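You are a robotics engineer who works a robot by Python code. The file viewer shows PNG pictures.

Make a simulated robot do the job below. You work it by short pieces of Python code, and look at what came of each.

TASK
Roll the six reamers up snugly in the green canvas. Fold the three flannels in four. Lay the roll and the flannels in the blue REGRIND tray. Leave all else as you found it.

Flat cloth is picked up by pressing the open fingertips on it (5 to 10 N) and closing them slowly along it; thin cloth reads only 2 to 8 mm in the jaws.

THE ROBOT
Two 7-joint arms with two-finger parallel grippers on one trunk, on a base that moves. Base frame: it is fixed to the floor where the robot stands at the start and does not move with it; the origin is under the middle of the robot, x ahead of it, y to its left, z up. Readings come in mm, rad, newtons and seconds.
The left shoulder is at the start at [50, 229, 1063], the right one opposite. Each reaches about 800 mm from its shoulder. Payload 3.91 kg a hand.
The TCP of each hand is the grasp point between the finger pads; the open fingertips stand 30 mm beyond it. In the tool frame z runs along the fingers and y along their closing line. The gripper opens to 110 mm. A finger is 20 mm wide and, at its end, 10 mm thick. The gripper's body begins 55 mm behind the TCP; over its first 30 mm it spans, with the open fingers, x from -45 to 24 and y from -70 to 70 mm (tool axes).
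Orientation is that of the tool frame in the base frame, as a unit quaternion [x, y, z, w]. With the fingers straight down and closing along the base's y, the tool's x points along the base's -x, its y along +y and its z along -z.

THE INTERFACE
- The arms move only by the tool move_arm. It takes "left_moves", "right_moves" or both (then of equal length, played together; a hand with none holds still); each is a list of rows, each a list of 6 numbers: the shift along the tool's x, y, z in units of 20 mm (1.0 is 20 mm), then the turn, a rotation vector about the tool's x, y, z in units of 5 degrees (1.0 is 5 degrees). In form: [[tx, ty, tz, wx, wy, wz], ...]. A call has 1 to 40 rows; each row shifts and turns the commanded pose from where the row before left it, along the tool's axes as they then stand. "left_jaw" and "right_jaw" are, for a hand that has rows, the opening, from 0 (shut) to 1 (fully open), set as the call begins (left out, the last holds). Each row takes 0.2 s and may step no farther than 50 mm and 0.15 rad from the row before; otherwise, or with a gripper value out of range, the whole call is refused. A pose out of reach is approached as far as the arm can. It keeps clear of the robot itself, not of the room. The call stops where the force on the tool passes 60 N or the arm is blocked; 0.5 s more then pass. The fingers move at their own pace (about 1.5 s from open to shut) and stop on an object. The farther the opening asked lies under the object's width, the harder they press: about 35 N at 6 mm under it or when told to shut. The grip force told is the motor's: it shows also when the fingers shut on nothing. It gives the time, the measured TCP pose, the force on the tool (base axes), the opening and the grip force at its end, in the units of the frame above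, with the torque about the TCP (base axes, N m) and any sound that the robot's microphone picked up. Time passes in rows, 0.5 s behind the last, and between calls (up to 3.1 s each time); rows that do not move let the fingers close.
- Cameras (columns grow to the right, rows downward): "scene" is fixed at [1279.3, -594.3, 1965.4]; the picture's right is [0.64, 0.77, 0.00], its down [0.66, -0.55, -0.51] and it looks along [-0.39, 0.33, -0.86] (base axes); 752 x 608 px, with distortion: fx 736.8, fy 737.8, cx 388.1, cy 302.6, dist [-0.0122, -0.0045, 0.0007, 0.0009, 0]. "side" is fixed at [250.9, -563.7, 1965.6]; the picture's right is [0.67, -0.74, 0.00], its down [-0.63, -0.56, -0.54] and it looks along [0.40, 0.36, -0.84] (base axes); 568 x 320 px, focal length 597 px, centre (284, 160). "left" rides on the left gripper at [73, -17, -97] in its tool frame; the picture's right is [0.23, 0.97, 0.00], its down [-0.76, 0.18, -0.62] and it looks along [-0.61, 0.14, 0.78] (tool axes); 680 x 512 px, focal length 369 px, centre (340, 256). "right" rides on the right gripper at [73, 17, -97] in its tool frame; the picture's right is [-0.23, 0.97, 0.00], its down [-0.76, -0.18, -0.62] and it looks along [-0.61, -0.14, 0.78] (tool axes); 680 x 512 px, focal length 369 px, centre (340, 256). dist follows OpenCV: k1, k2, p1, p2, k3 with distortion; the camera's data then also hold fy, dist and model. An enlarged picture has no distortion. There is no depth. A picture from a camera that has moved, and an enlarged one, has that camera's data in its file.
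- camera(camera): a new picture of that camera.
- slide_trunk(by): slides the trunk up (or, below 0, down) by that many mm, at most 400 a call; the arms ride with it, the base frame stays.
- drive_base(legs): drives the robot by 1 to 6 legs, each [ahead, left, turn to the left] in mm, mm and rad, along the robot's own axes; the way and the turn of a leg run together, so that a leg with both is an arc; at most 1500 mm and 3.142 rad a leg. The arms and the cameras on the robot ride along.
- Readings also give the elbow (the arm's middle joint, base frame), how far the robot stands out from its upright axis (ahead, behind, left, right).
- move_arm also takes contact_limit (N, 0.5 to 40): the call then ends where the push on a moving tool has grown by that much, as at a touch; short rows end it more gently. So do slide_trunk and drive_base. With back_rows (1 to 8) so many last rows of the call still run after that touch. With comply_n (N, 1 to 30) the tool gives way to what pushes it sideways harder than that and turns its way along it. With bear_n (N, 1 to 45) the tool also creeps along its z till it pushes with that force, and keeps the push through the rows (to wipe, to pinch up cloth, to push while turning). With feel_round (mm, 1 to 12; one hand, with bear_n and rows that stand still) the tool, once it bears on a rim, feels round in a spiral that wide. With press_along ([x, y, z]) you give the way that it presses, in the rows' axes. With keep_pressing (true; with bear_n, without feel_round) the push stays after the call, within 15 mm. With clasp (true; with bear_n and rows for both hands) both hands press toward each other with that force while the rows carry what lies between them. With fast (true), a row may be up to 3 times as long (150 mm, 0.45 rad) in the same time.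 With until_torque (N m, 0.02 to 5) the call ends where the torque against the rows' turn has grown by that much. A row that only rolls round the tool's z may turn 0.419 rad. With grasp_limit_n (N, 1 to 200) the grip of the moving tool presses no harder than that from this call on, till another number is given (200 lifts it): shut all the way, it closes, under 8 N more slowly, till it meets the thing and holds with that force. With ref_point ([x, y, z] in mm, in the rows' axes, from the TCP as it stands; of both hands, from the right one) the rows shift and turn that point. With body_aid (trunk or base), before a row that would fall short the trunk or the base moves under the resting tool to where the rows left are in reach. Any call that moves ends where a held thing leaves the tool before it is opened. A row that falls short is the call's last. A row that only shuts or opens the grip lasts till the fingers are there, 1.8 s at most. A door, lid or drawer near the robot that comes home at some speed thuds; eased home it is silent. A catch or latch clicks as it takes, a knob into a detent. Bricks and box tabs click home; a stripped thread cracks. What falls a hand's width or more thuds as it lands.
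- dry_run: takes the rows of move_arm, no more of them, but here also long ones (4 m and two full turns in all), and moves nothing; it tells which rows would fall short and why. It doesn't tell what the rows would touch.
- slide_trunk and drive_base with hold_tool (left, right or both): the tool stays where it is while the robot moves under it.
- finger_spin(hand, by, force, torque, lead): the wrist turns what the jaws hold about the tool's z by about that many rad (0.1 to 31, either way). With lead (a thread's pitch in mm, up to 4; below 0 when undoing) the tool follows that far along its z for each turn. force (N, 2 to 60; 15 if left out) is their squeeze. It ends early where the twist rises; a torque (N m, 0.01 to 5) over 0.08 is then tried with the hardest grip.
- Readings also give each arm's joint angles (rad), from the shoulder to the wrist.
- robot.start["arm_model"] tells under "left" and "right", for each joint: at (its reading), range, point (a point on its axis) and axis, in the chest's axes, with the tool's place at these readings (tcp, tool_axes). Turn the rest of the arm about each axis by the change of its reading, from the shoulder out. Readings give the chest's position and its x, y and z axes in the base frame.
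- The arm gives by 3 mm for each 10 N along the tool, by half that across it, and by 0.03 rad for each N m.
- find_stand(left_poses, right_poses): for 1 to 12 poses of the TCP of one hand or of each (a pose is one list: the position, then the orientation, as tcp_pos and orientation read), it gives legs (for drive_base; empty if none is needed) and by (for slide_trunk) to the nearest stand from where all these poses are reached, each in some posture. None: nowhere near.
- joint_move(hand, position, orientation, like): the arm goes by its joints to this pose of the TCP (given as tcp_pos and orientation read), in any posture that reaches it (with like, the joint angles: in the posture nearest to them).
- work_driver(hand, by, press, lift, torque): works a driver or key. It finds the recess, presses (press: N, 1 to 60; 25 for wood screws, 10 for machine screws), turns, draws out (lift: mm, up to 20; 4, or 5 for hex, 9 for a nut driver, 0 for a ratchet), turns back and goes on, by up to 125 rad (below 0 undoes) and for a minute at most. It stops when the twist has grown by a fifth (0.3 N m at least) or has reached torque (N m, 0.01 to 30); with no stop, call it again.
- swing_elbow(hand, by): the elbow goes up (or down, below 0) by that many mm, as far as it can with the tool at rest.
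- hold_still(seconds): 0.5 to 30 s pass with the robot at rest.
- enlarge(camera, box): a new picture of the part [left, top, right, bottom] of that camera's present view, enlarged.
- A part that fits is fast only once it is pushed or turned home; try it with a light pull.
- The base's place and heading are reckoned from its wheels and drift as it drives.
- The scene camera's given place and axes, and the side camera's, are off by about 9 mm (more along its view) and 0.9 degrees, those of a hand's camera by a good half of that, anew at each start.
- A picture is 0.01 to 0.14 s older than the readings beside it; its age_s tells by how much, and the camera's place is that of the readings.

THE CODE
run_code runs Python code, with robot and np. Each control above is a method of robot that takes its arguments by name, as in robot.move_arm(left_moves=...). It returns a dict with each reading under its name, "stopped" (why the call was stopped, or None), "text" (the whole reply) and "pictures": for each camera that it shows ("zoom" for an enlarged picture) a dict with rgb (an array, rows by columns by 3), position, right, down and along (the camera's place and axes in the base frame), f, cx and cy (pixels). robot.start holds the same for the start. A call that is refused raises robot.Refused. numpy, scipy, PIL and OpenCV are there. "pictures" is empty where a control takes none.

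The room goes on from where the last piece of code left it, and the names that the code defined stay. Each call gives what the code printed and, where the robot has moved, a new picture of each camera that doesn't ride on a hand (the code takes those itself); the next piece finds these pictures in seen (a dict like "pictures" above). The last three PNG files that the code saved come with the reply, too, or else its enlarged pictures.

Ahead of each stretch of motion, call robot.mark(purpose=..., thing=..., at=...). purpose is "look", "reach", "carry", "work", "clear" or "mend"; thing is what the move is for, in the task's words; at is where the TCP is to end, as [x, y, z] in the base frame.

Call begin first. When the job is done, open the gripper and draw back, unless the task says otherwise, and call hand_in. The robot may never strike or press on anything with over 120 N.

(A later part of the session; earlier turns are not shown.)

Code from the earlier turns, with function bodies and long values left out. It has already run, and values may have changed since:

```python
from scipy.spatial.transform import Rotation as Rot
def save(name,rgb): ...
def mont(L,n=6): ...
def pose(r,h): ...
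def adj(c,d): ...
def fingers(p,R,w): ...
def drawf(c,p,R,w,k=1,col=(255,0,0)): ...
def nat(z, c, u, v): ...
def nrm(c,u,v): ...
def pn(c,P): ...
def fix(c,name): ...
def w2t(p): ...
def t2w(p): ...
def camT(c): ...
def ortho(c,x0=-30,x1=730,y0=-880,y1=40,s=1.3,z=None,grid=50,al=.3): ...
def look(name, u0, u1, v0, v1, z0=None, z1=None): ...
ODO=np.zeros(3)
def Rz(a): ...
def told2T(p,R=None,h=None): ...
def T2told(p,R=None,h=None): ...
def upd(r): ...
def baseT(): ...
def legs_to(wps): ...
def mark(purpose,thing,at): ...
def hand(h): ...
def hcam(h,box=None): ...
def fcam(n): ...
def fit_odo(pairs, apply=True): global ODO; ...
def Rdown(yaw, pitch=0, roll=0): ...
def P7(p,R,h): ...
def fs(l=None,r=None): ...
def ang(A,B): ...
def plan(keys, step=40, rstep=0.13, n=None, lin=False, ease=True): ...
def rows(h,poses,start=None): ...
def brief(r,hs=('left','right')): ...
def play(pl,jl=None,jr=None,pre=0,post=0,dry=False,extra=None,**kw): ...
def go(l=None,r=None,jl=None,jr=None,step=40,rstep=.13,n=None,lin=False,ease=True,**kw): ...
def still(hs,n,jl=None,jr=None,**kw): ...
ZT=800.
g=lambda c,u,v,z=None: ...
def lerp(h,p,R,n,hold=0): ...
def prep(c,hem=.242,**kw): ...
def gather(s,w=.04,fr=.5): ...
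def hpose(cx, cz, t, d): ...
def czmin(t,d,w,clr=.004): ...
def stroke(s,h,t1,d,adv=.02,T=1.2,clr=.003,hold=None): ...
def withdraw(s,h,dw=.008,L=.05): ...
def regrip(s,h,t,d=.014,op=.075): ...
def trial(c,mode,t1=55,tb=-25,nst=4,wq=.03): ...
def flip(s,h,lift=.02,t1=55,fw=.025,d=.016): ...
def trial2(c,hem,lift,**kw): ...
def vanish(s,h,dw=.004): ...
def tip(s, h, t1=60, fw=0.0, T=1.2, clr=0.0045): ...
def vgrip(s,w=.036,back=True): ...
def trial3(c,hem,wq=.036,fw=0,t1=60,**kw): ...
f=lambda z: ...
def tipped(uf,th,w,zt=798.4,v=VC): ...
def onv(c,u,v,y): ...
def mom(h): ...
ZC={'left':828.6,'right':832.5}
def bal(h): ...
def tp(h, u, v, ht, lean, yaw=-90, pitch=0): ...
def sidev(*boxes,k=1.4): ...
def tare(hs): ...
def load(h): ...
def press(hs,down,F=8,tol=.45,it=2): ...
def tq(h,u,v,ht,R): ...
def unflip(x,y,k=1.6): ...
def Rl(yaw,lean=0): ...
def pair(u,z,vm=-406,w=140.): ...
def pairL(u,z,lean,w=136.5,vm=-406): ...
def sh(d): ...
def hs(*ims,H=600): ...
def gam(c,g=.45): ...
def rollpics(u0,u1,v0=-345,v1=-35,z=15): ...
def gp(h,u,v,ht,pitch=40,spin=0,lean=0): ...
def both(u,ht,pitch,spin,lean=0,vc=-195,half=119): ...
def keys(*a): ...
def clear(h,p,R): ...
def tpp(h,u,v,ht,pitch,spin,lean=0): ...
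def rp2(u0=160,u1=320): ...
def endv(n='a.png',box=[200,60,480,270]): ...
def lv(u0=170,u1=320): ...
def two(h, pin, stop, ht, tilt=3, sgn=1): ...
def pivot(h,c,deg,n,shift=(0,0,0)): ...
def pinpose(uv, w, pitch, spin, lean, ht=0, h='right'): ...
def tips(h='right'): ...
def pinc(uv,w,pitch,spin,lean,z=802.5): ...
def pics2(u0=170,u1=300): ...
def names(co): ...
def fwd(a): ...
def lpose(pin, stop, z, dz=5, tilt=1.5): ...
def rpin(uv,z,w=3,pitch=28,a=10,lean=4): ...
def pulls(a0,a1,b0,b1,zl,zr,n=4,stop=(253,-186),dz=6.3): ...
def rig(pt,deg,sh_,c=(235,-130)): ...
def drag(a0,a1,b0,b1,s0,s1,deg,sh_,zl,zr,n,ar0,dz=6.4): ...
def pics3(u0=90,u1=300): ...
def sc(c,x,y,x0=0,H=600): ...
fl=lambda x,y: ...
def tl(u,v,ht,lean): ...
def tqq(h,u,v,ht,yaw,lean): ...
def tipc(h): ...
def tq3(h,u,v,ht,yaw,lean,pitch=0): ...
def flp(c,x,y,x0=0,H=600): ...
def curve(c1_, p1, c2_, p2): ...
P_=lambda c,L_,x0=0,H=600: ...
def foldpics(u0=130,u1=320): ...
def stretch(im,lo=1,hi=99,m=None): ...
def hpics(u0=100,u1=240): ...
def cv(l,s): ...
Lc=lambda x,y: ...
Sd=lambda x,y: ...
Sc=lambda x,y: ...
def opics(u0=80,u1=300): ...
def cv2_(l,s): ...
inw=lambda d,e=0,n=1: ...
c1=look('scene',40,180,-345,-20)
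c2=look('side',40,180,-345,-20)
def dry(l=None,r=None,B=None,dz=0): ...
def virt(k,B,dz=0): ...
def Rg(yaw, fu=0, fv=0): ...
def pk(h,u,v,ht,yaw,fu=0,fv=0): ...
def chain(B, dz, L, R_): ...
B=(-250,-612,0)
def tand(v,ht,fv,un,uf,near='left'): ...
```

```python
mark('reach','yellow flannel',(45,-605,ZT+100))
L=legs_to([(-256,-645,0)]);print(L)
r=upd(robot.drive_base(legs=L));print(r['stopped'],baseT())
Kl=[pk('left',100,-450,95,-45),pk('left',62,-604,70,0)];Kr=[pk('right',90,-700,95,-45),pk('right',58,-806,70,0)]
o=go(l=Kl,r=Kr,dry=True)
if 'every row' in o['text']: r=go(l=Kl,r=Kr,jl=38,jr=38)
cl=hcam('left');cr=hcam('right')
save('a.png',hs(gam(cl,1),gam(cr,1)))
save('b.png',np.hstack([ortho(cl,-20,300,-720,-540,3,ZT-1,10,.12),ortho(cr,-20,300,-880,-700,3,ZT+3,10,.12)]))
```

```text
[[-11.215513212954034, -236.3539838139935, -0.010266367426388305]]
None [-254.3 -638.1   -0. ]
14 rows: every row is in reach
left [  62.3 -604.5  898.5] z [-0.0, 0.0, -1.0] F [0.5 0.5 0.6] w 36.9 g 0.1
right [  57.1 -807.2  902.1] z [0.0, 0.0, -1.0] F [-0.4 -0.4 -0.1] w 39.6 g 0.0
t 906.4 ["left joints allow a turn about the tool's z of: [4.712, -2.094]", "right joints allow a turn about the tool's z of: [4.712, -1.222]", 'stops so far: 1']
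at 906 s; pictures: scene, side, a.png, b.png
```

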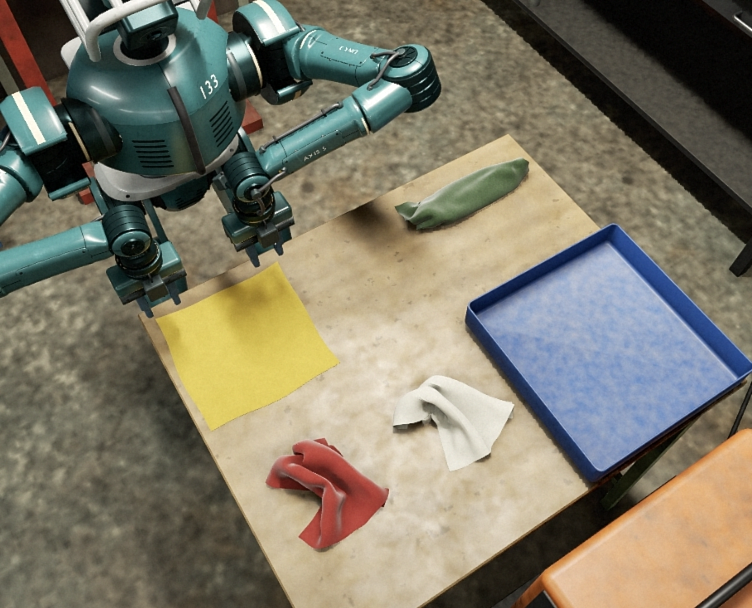

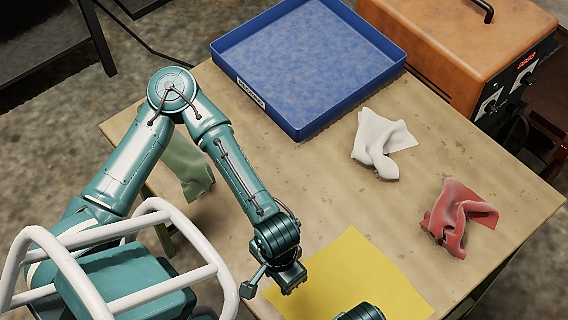

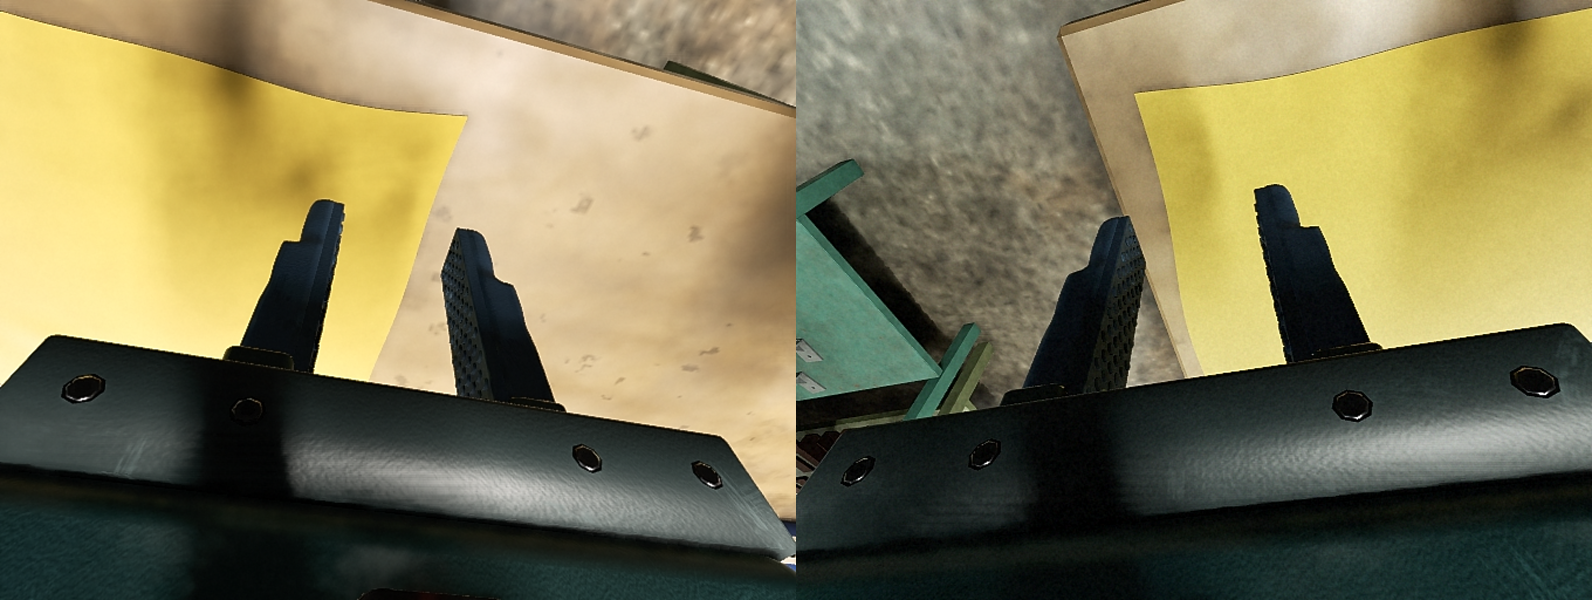

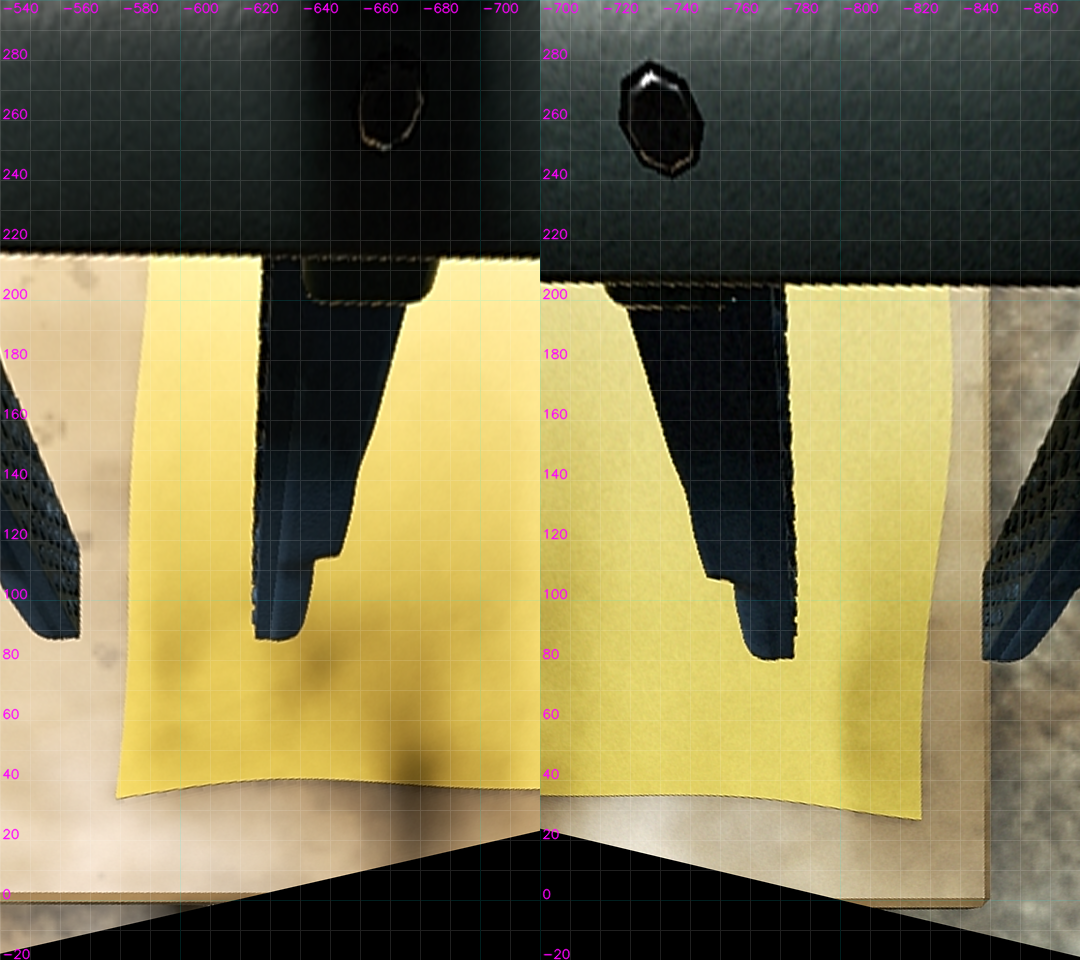

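```python
ODO=ODO+np.array([-1,-2.8,0])
for sep in (16,13):
    dry(l=[pk('left',40.5,-608.5,2,3),pk('left',41,-608.5-sep,2,3)],r=[pk('right',33,-803,2,-4),pk('right',34,-803+sep,2,-4)])
r=go(l=[pk('left',42,-608.5,20,3),pk('left',40.5,-608.5,4,3)],r=[pk('right',34,-802.5,20,-4),pk('right',33,-802.5,4,-4)],step=[22,8])
press(['left','right'],5,F=7)
cl=hcam('left');cr=hcam('right')
save('a.png',hs(gam(hcam('left',[200,100,480,310]),.8),gam(hcam('right',[200,100,480,310]),.8)))
```

```text
2 rows: every row is in reach
2 rows: every row is in reach
left [  40.9 -608.4  832.5] z [-0.0, -0.0, -1.0] F [0.4 0.6 0.8] w 36.9 g 0.0
right [  33.7 -802.2  837. ] z [0.0, 0.0, -1.0] F [-0.4 -0.4  0.1] w 39.6 g 0.1
t 908.0 ["left joints allow a turn about the tool's z of: [4.712, -1.047]", "right joints allow a turn about the tool's z of: [4.538, -1.396]", 'stops so far: 1']
left [  40.5 -608.4  829.7] z [0.0, -0.01, -1.0] F [0.4 1.2 6.5] w 36.9 g 0.3
right [  33.6 -801.5  832.9] z [0.01, 0.0, -1.0] F [0.3 0.8 5.5] w 36.6 g 0.9
t 909.2 ["left joints allow a turn about the tool's z of: [4.712, -1.047]", "right joints allow a turn about the tool's z of: [4.538, -1.396]", 'stops so far: 1']
left balance -0.14 N 5.7 corr 0
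right balance 0.06 N 5.4 corr 0
at 909 s; pictures: scene, side, a.png
```

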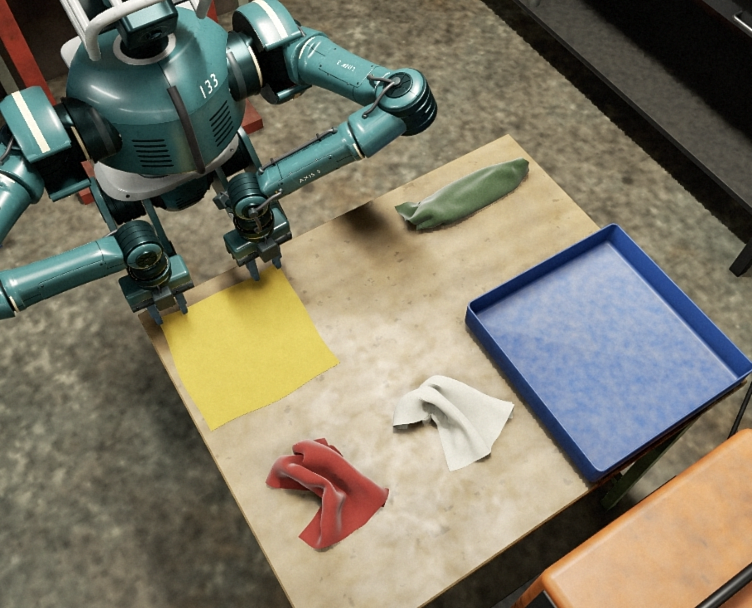

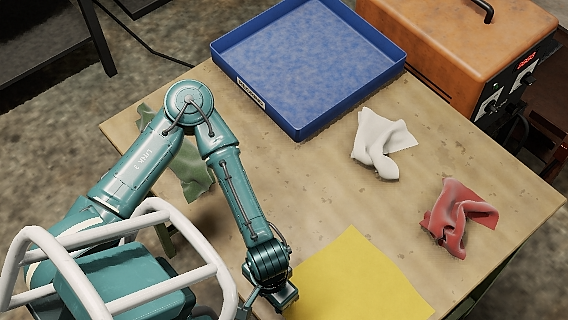

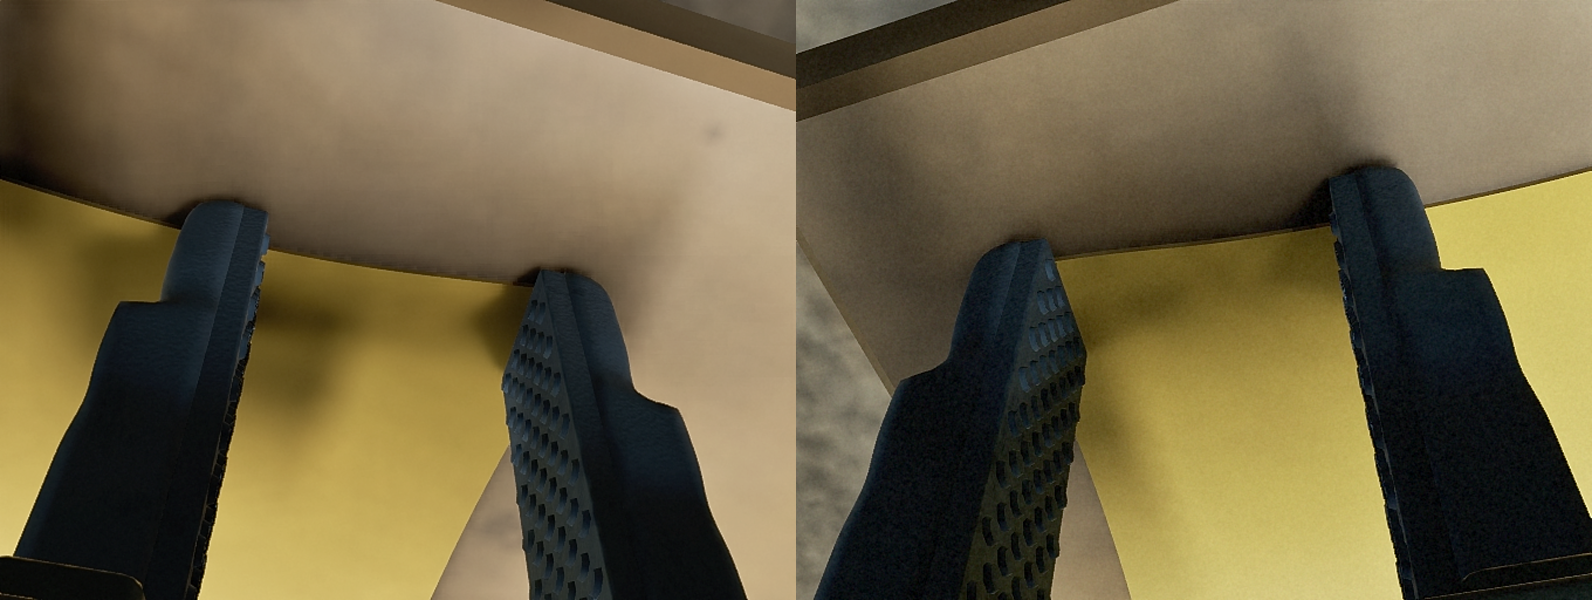

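```python
mark('work','yellow flannel',(150,-625,ZT+140))
r=upd(robot.move_arm(left_moves=sh(-15),right_moves=sh(15),left_jaw=0,right_jaw=0,bear_n=7));brief(r,['left','right'])
save('a.png',hs(gam(hcam('left',[200,100,480,310]),.7),gam(hcam('right',[200,100,480,310]),.7)))
print(tipc('left'),tipc('right'))
save('b.png',hs(gam(look('scene',10,300,-850,-570,ZT,ZT+50),1),gam(look('side',10,300,-850,-570,ZT,ZT+50),1)))
```

```text
left [  41.2 -624.1  830. ] z [0.01, -0.01, -1.0] F [-0.8  0.2  7.3] w 2.1 g 34.6
right [  34.3 -786.2  833. ] z [0.01, 0.0, -1.0] F [0.2 0.9 7.6] w 2.4 g 14.6
t 910.8 ["left joints allow a turn about the tool's z of: [4.887, -1.047]", "right joints allow a turn about the tool's z of: [4.538, -1.396]", 'stops so far: 1']
[  41.4 -624.3    1.4] [  34.6 -786.1    0.5]
at 911 s; pictures: scene, side, a.png, b.png
```

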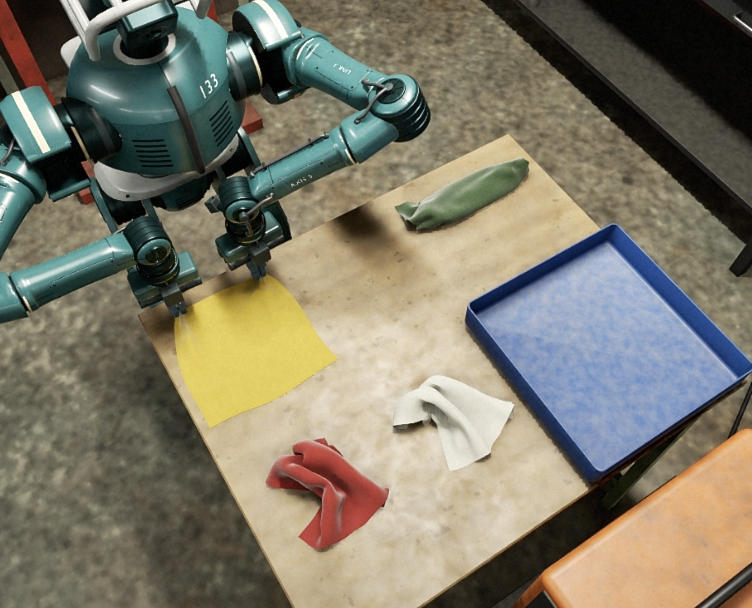

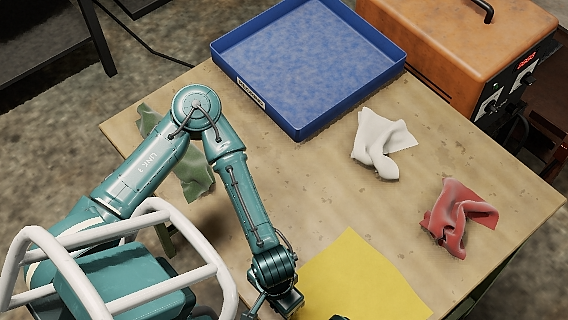

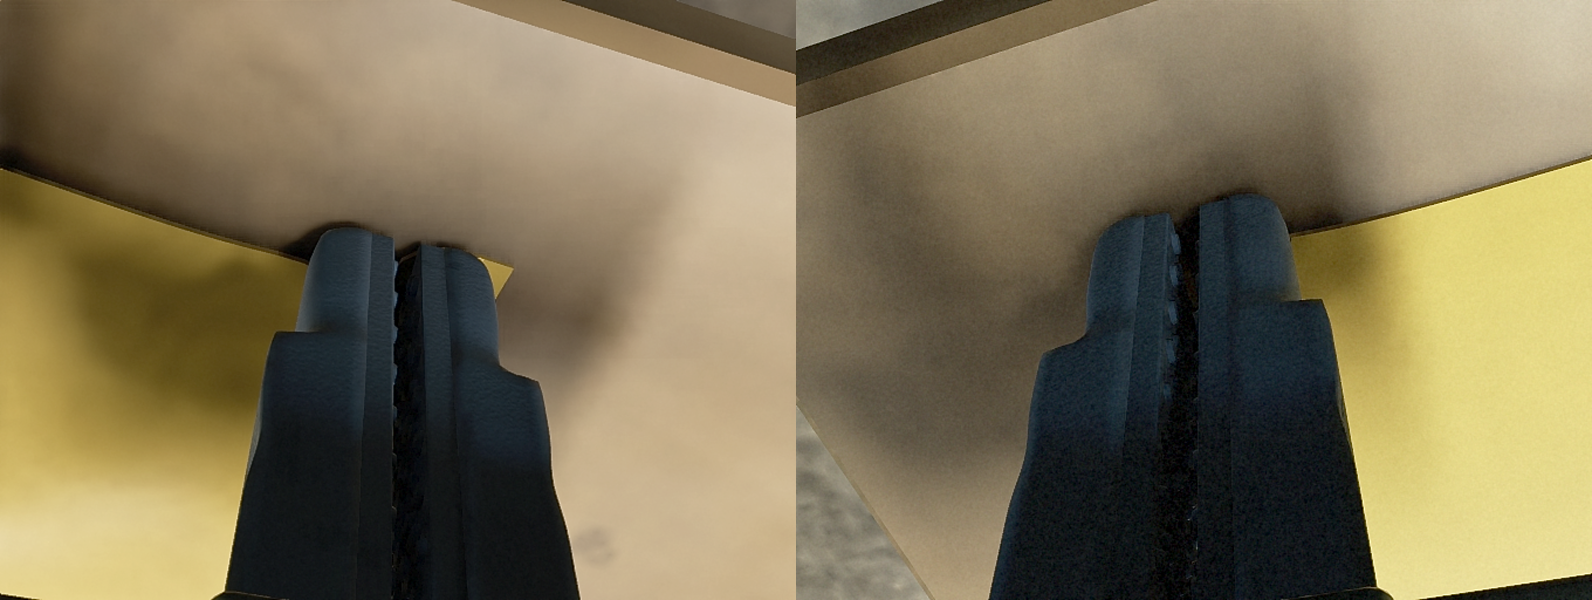

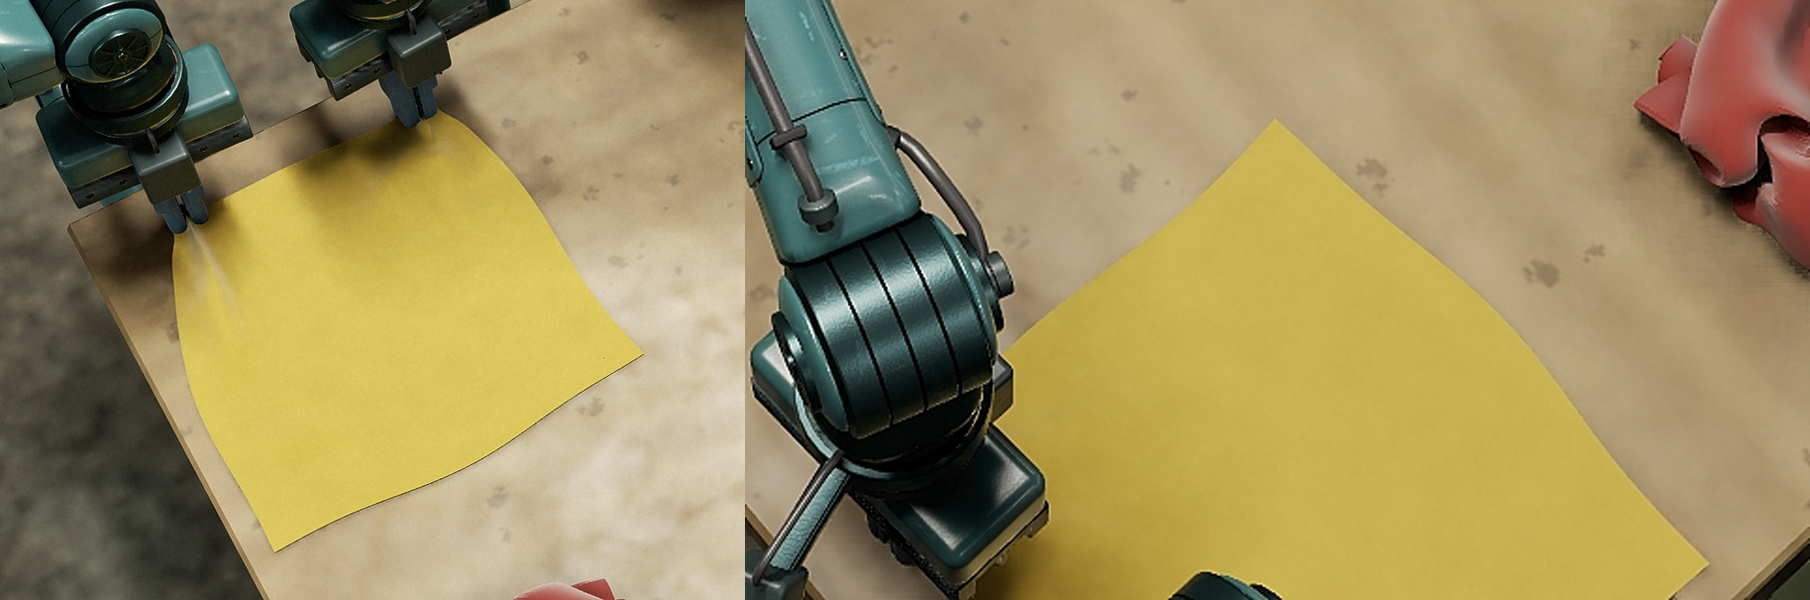

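```python
def k1(u,ht,fu,dv=0): return pk('left',u+3,-625+dv,ht,2,fu,2),pk('right',u-3,-786+dv,ht,-3,fu,-2)
K=[k1(44,25,0),k1(80,70,4,-1),k1(150,92,10,-3),k1(212,66,17,-5),k1(244,32,22,-6)]
o=go(l=[k[0] for k in K],r=[k[1] for k in K],dry=True,step=[14,22,24,22,16])
if 'every row' in o['text']: r=go(l=[k[0] for k in K],r=[k[1] for k in K],step=[14,22,24,22,16],post=1)
def ypics(u0,u1,v0,v1,g=.8,z=3,s=3):
    global c1,c2
    c1=look('scene',u0,u1,v0,v1,ZT,ZT+30);c2=look('side',u0,u1,v0,v1,ZT,ZT+30)
    save('a.png',hs(gam(hcam('left'),g),gam(hcam('right'),g)))
    save('b.png',hs(gam(c1,g),gam(c2,g)))
    save('c.png',np.hstack([gam({'rgb':ortho(c,u0,u1,v0,v1,s,ZT+z,10,.12)},g) for c in(c1,c2)]))
ypics(120,310,-860,-560)
```

```text
17 rows: every row is in reach
left [ 257.9 -629.1  857.7] z [-0.38, -0.04, -0.93] F [0.2 0.5 0.8] w 1.5 g 34.6
right [ 252.4 -793.3  860.1] z [-0.39, 0.03, -0.92] F [-0.6 -0.4 -0.2] w 2.4 g 14.9
t 914.7 ["left joints allow a turn about the tool's z of: [3.84, -2.269]", "right joints allow a turn about the tool's z of: [5.585, -0.524]", 'stops so far: 1']
at 915 s; pictures: scene, side, a.png, b.png, c.png
```

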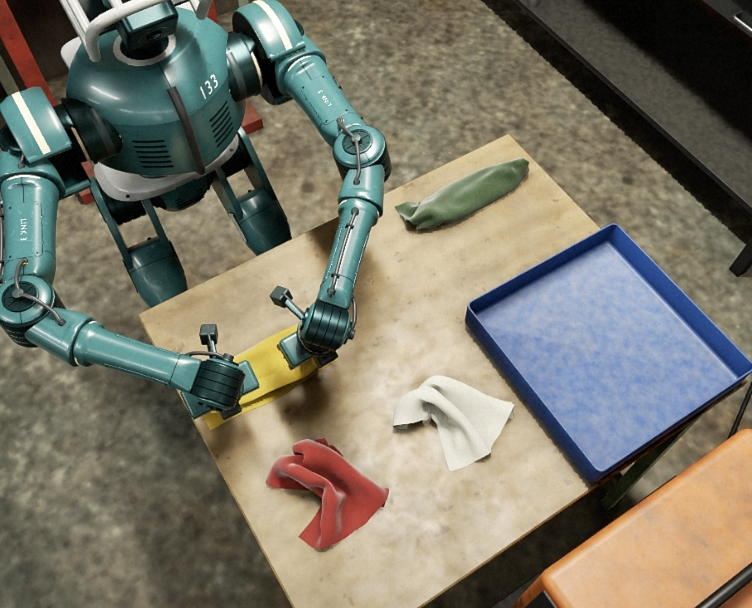

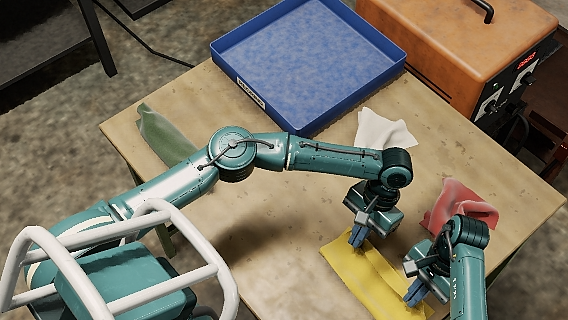

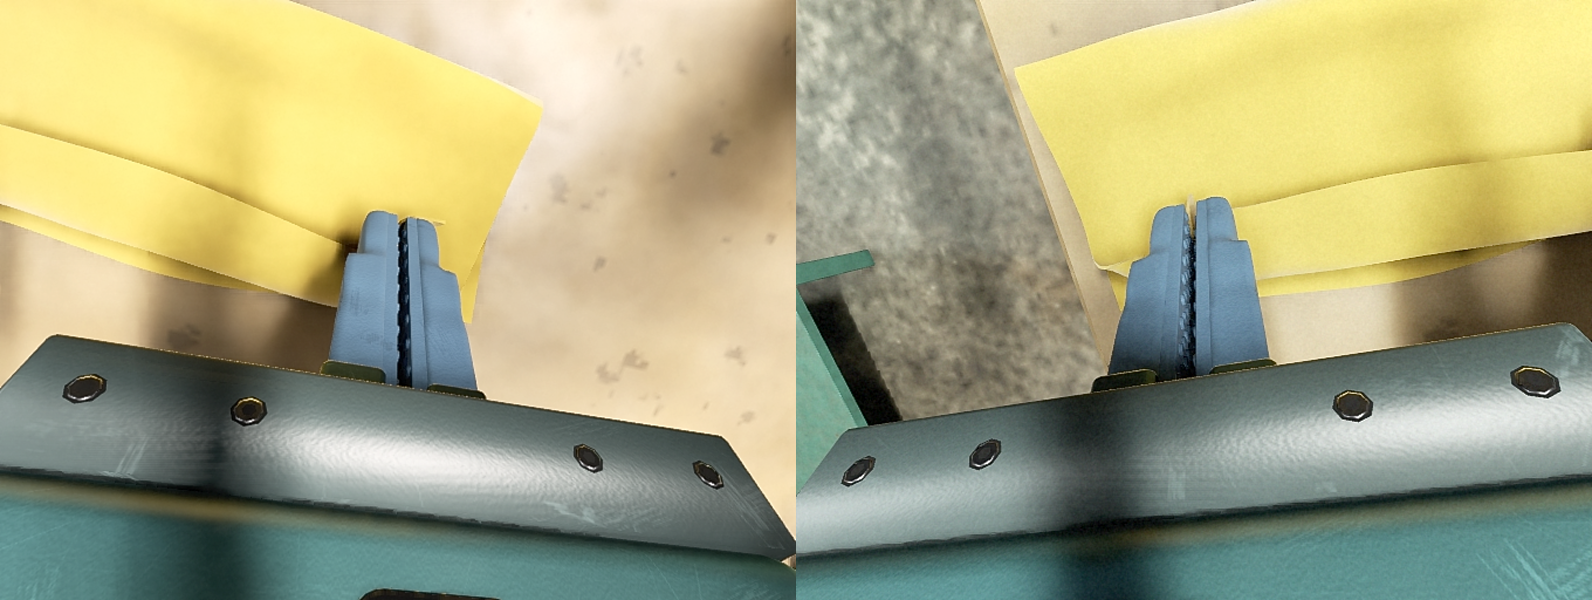

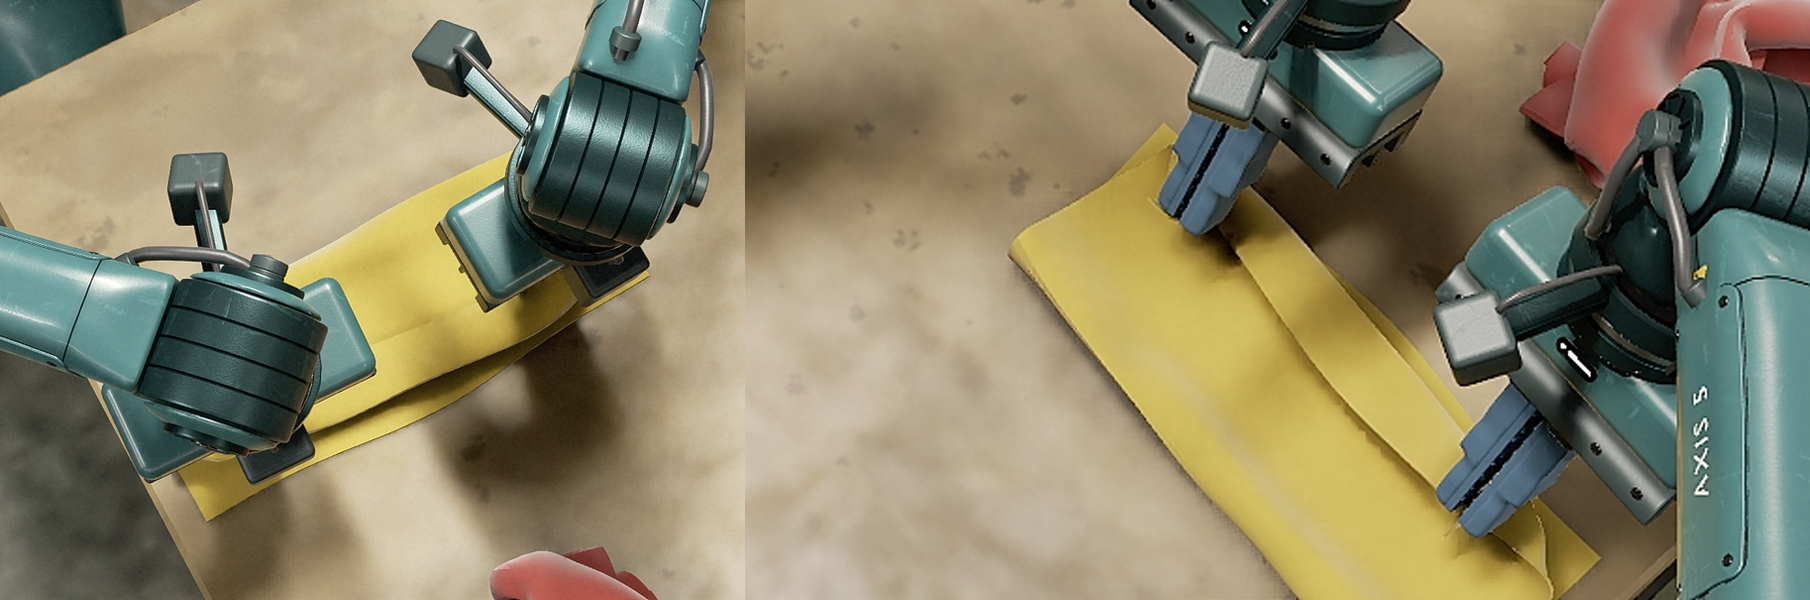

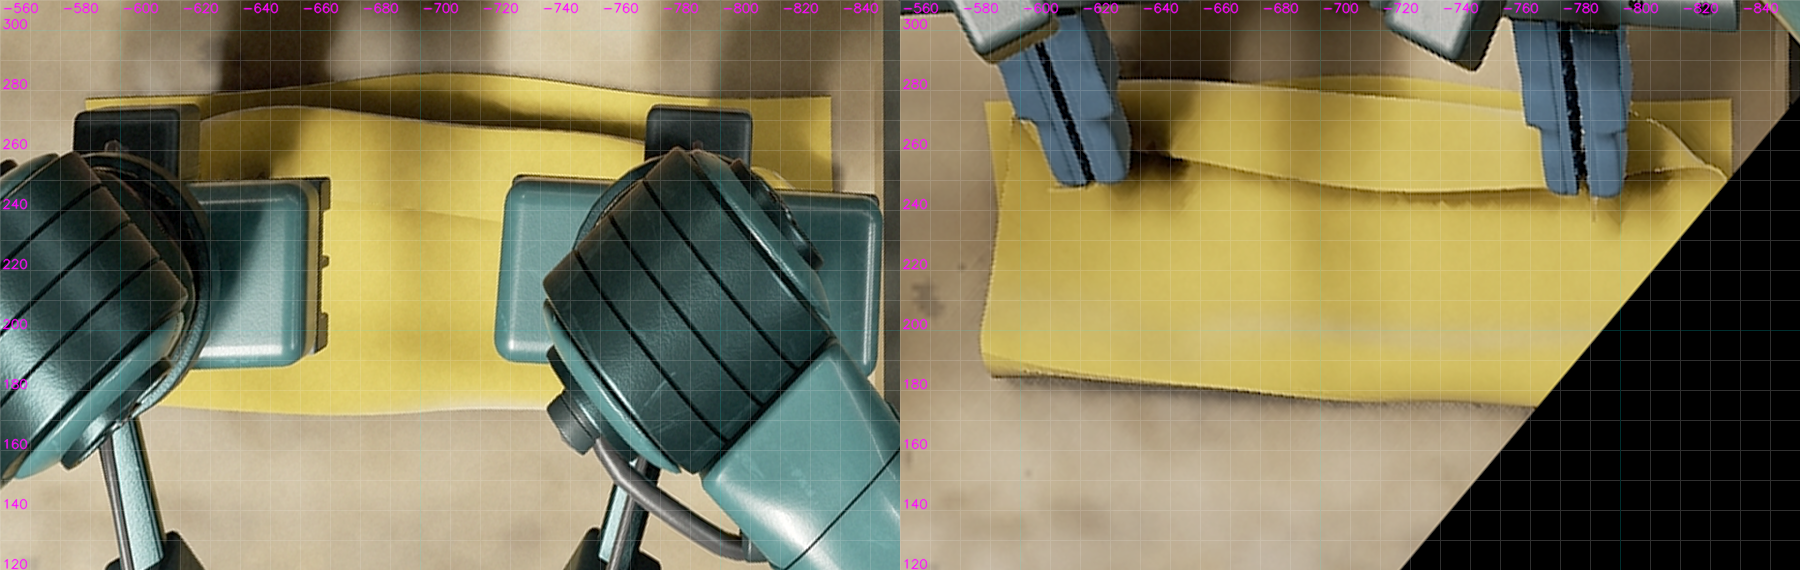

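```python
K=[k1(222,42,36,-6),k1(205,42,46,-6)]
o=go(l=[k[0] for k in K],r=[k[1] for k in K],dry=True,step=10)
if 'every row' in o['text']: r=go(l=[k[0] for k in K],r=[k[1] for k in K],step=10,post=1)
ypics(120,310,-860,-560)
```

```text
4 rows: every row is in reach
left [ 231.2 -630.9  869.8] z [-0.69, -0.03, -0.72] F [0.4 0.4 0.6] w 1.5 g 34.3
right [ 223.9 -793.2  872.8] z [-0.72, 0.03, -0.69] F [-0.1 -0.3 -0.3] w 2.4 g 14.9
t 916.6 ["left joints allow a turn about the tool's z of: [3.491, -2.443]", "right joints allow a turn about the tool's z of: [5.585, -0.524]", 'stops so far: 1']
at 917 s; pictures: scene, side, a.png, b.png, c.png
```

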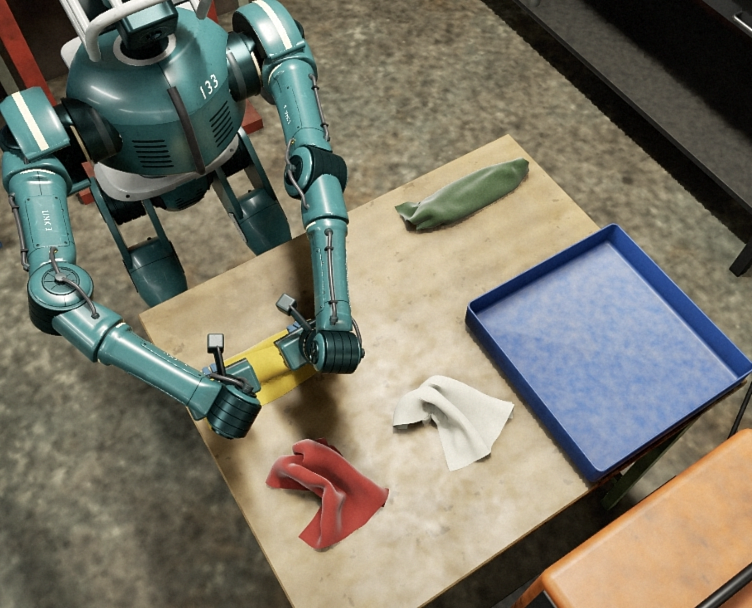

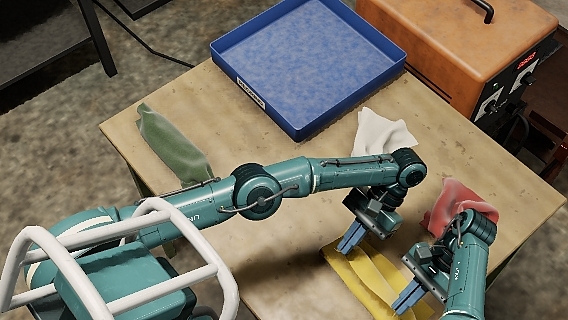

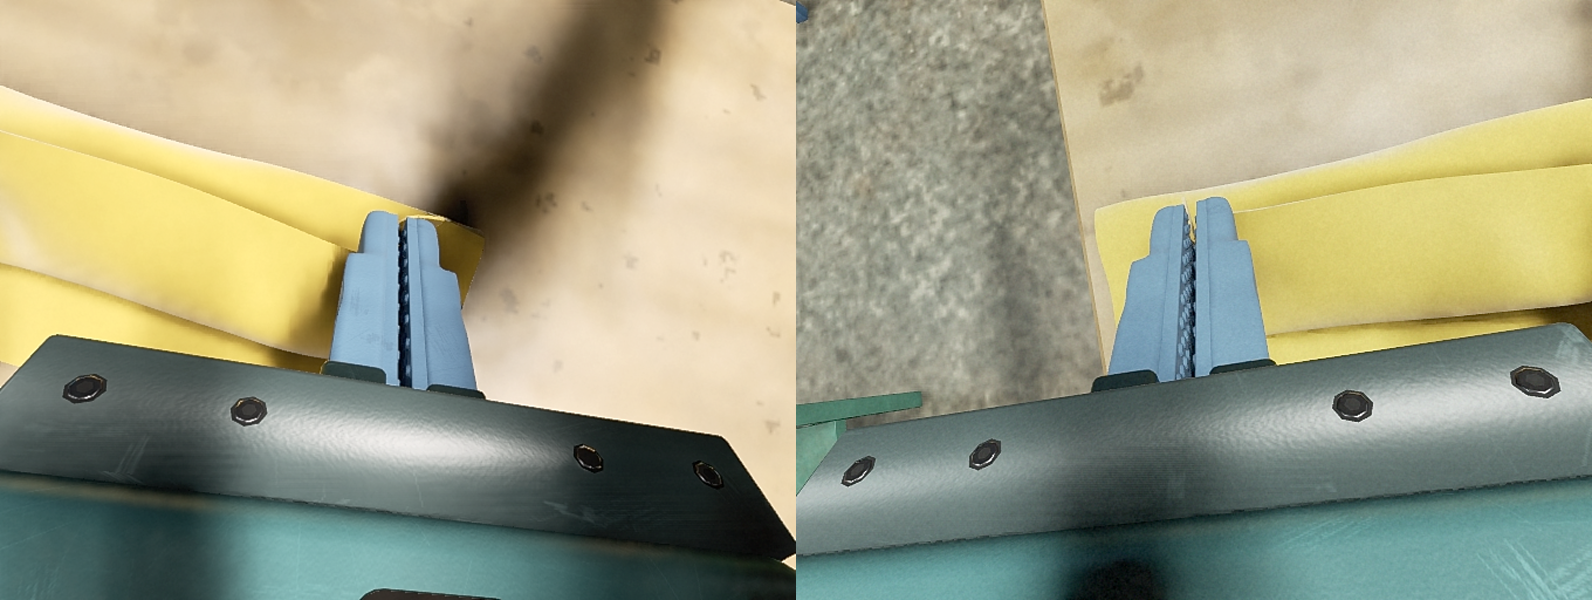

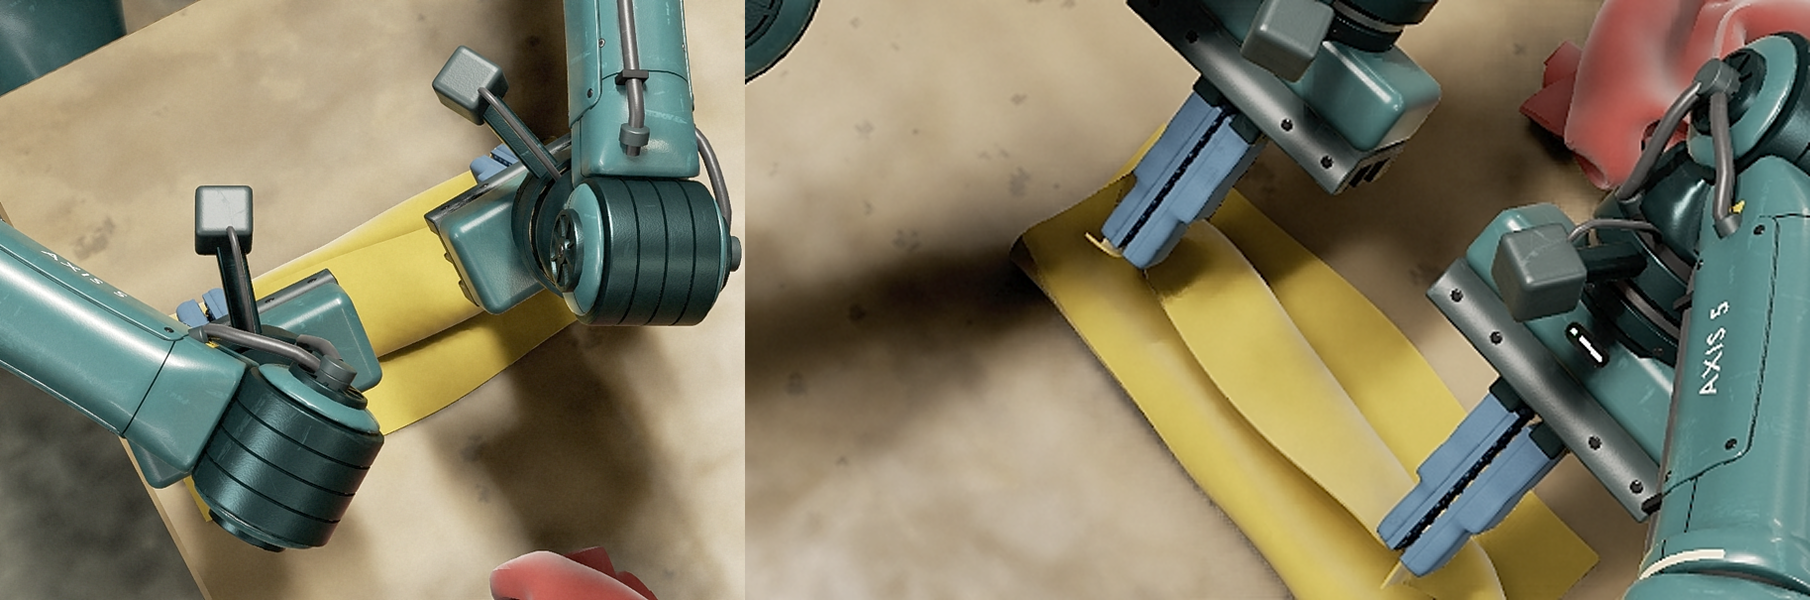

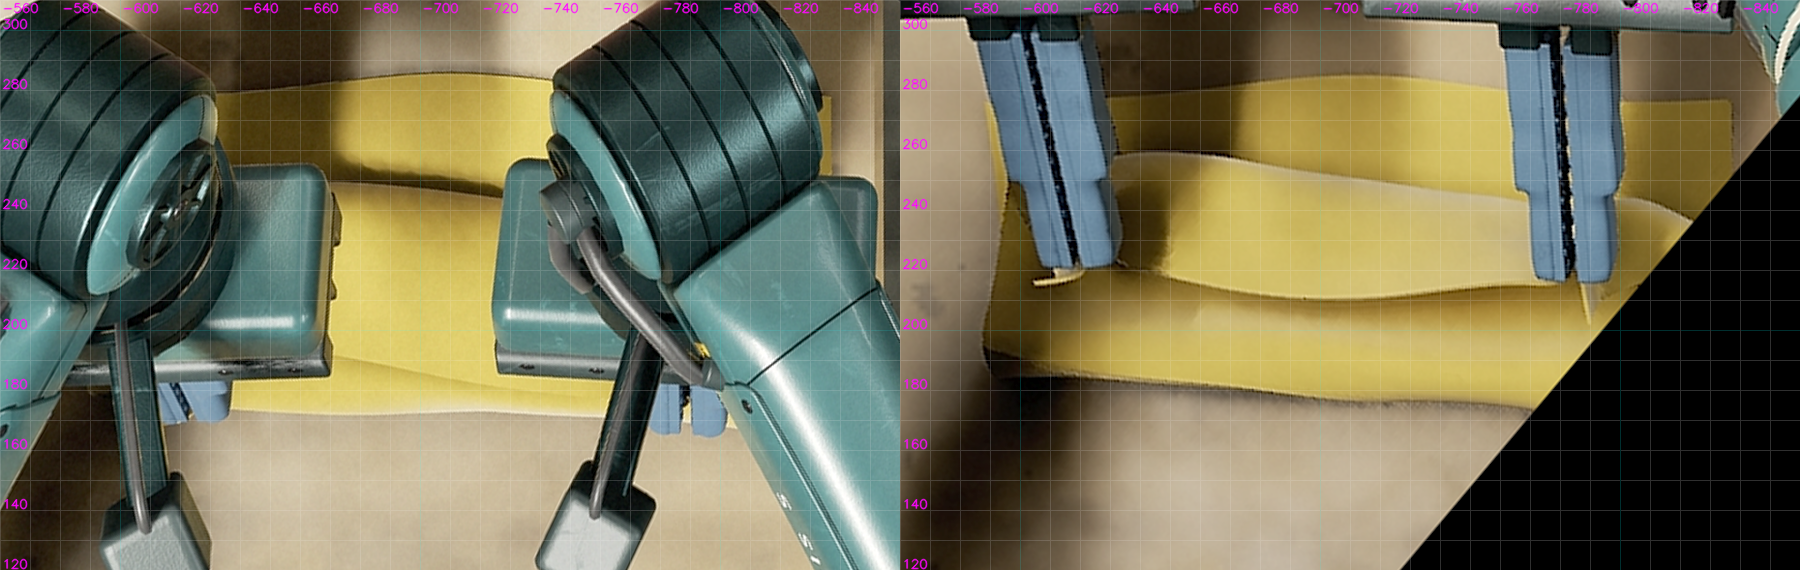

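```python
K=[k1(192,85,42,-6),k1(168,120,38,-6),k1(184,80,43,-6),k1(208,34,45,-6)]
o=go(l=[k[0] for k in K],r=[k[1] for k in K],dry=True,step=[20,16,18,14])
if 'every row' in o['text']: r=go(l=[k[0] for k in K],r=[k[1] for k in K],step=[20,16,18,14],post=1)
ypics(120,310,-860,-560)
```

```text
13 rows: left hand would fall short: row 13 (row 13: joint 5, 6 at its end (1 is at the shoulder); short by 5.0 mm and 0.0 rad; no clear posture reaches the last pose from here; it does with the base 100.0 mm ahead and 0.0 to the left; it does with the tool turned by [-0.367, 0.035, 0.367] rad about the base axes; with body_aid the robot looks for a place from which the rows are in reach)
at 917 s; pictures: scene, side, a.png, b.png, c.png
```

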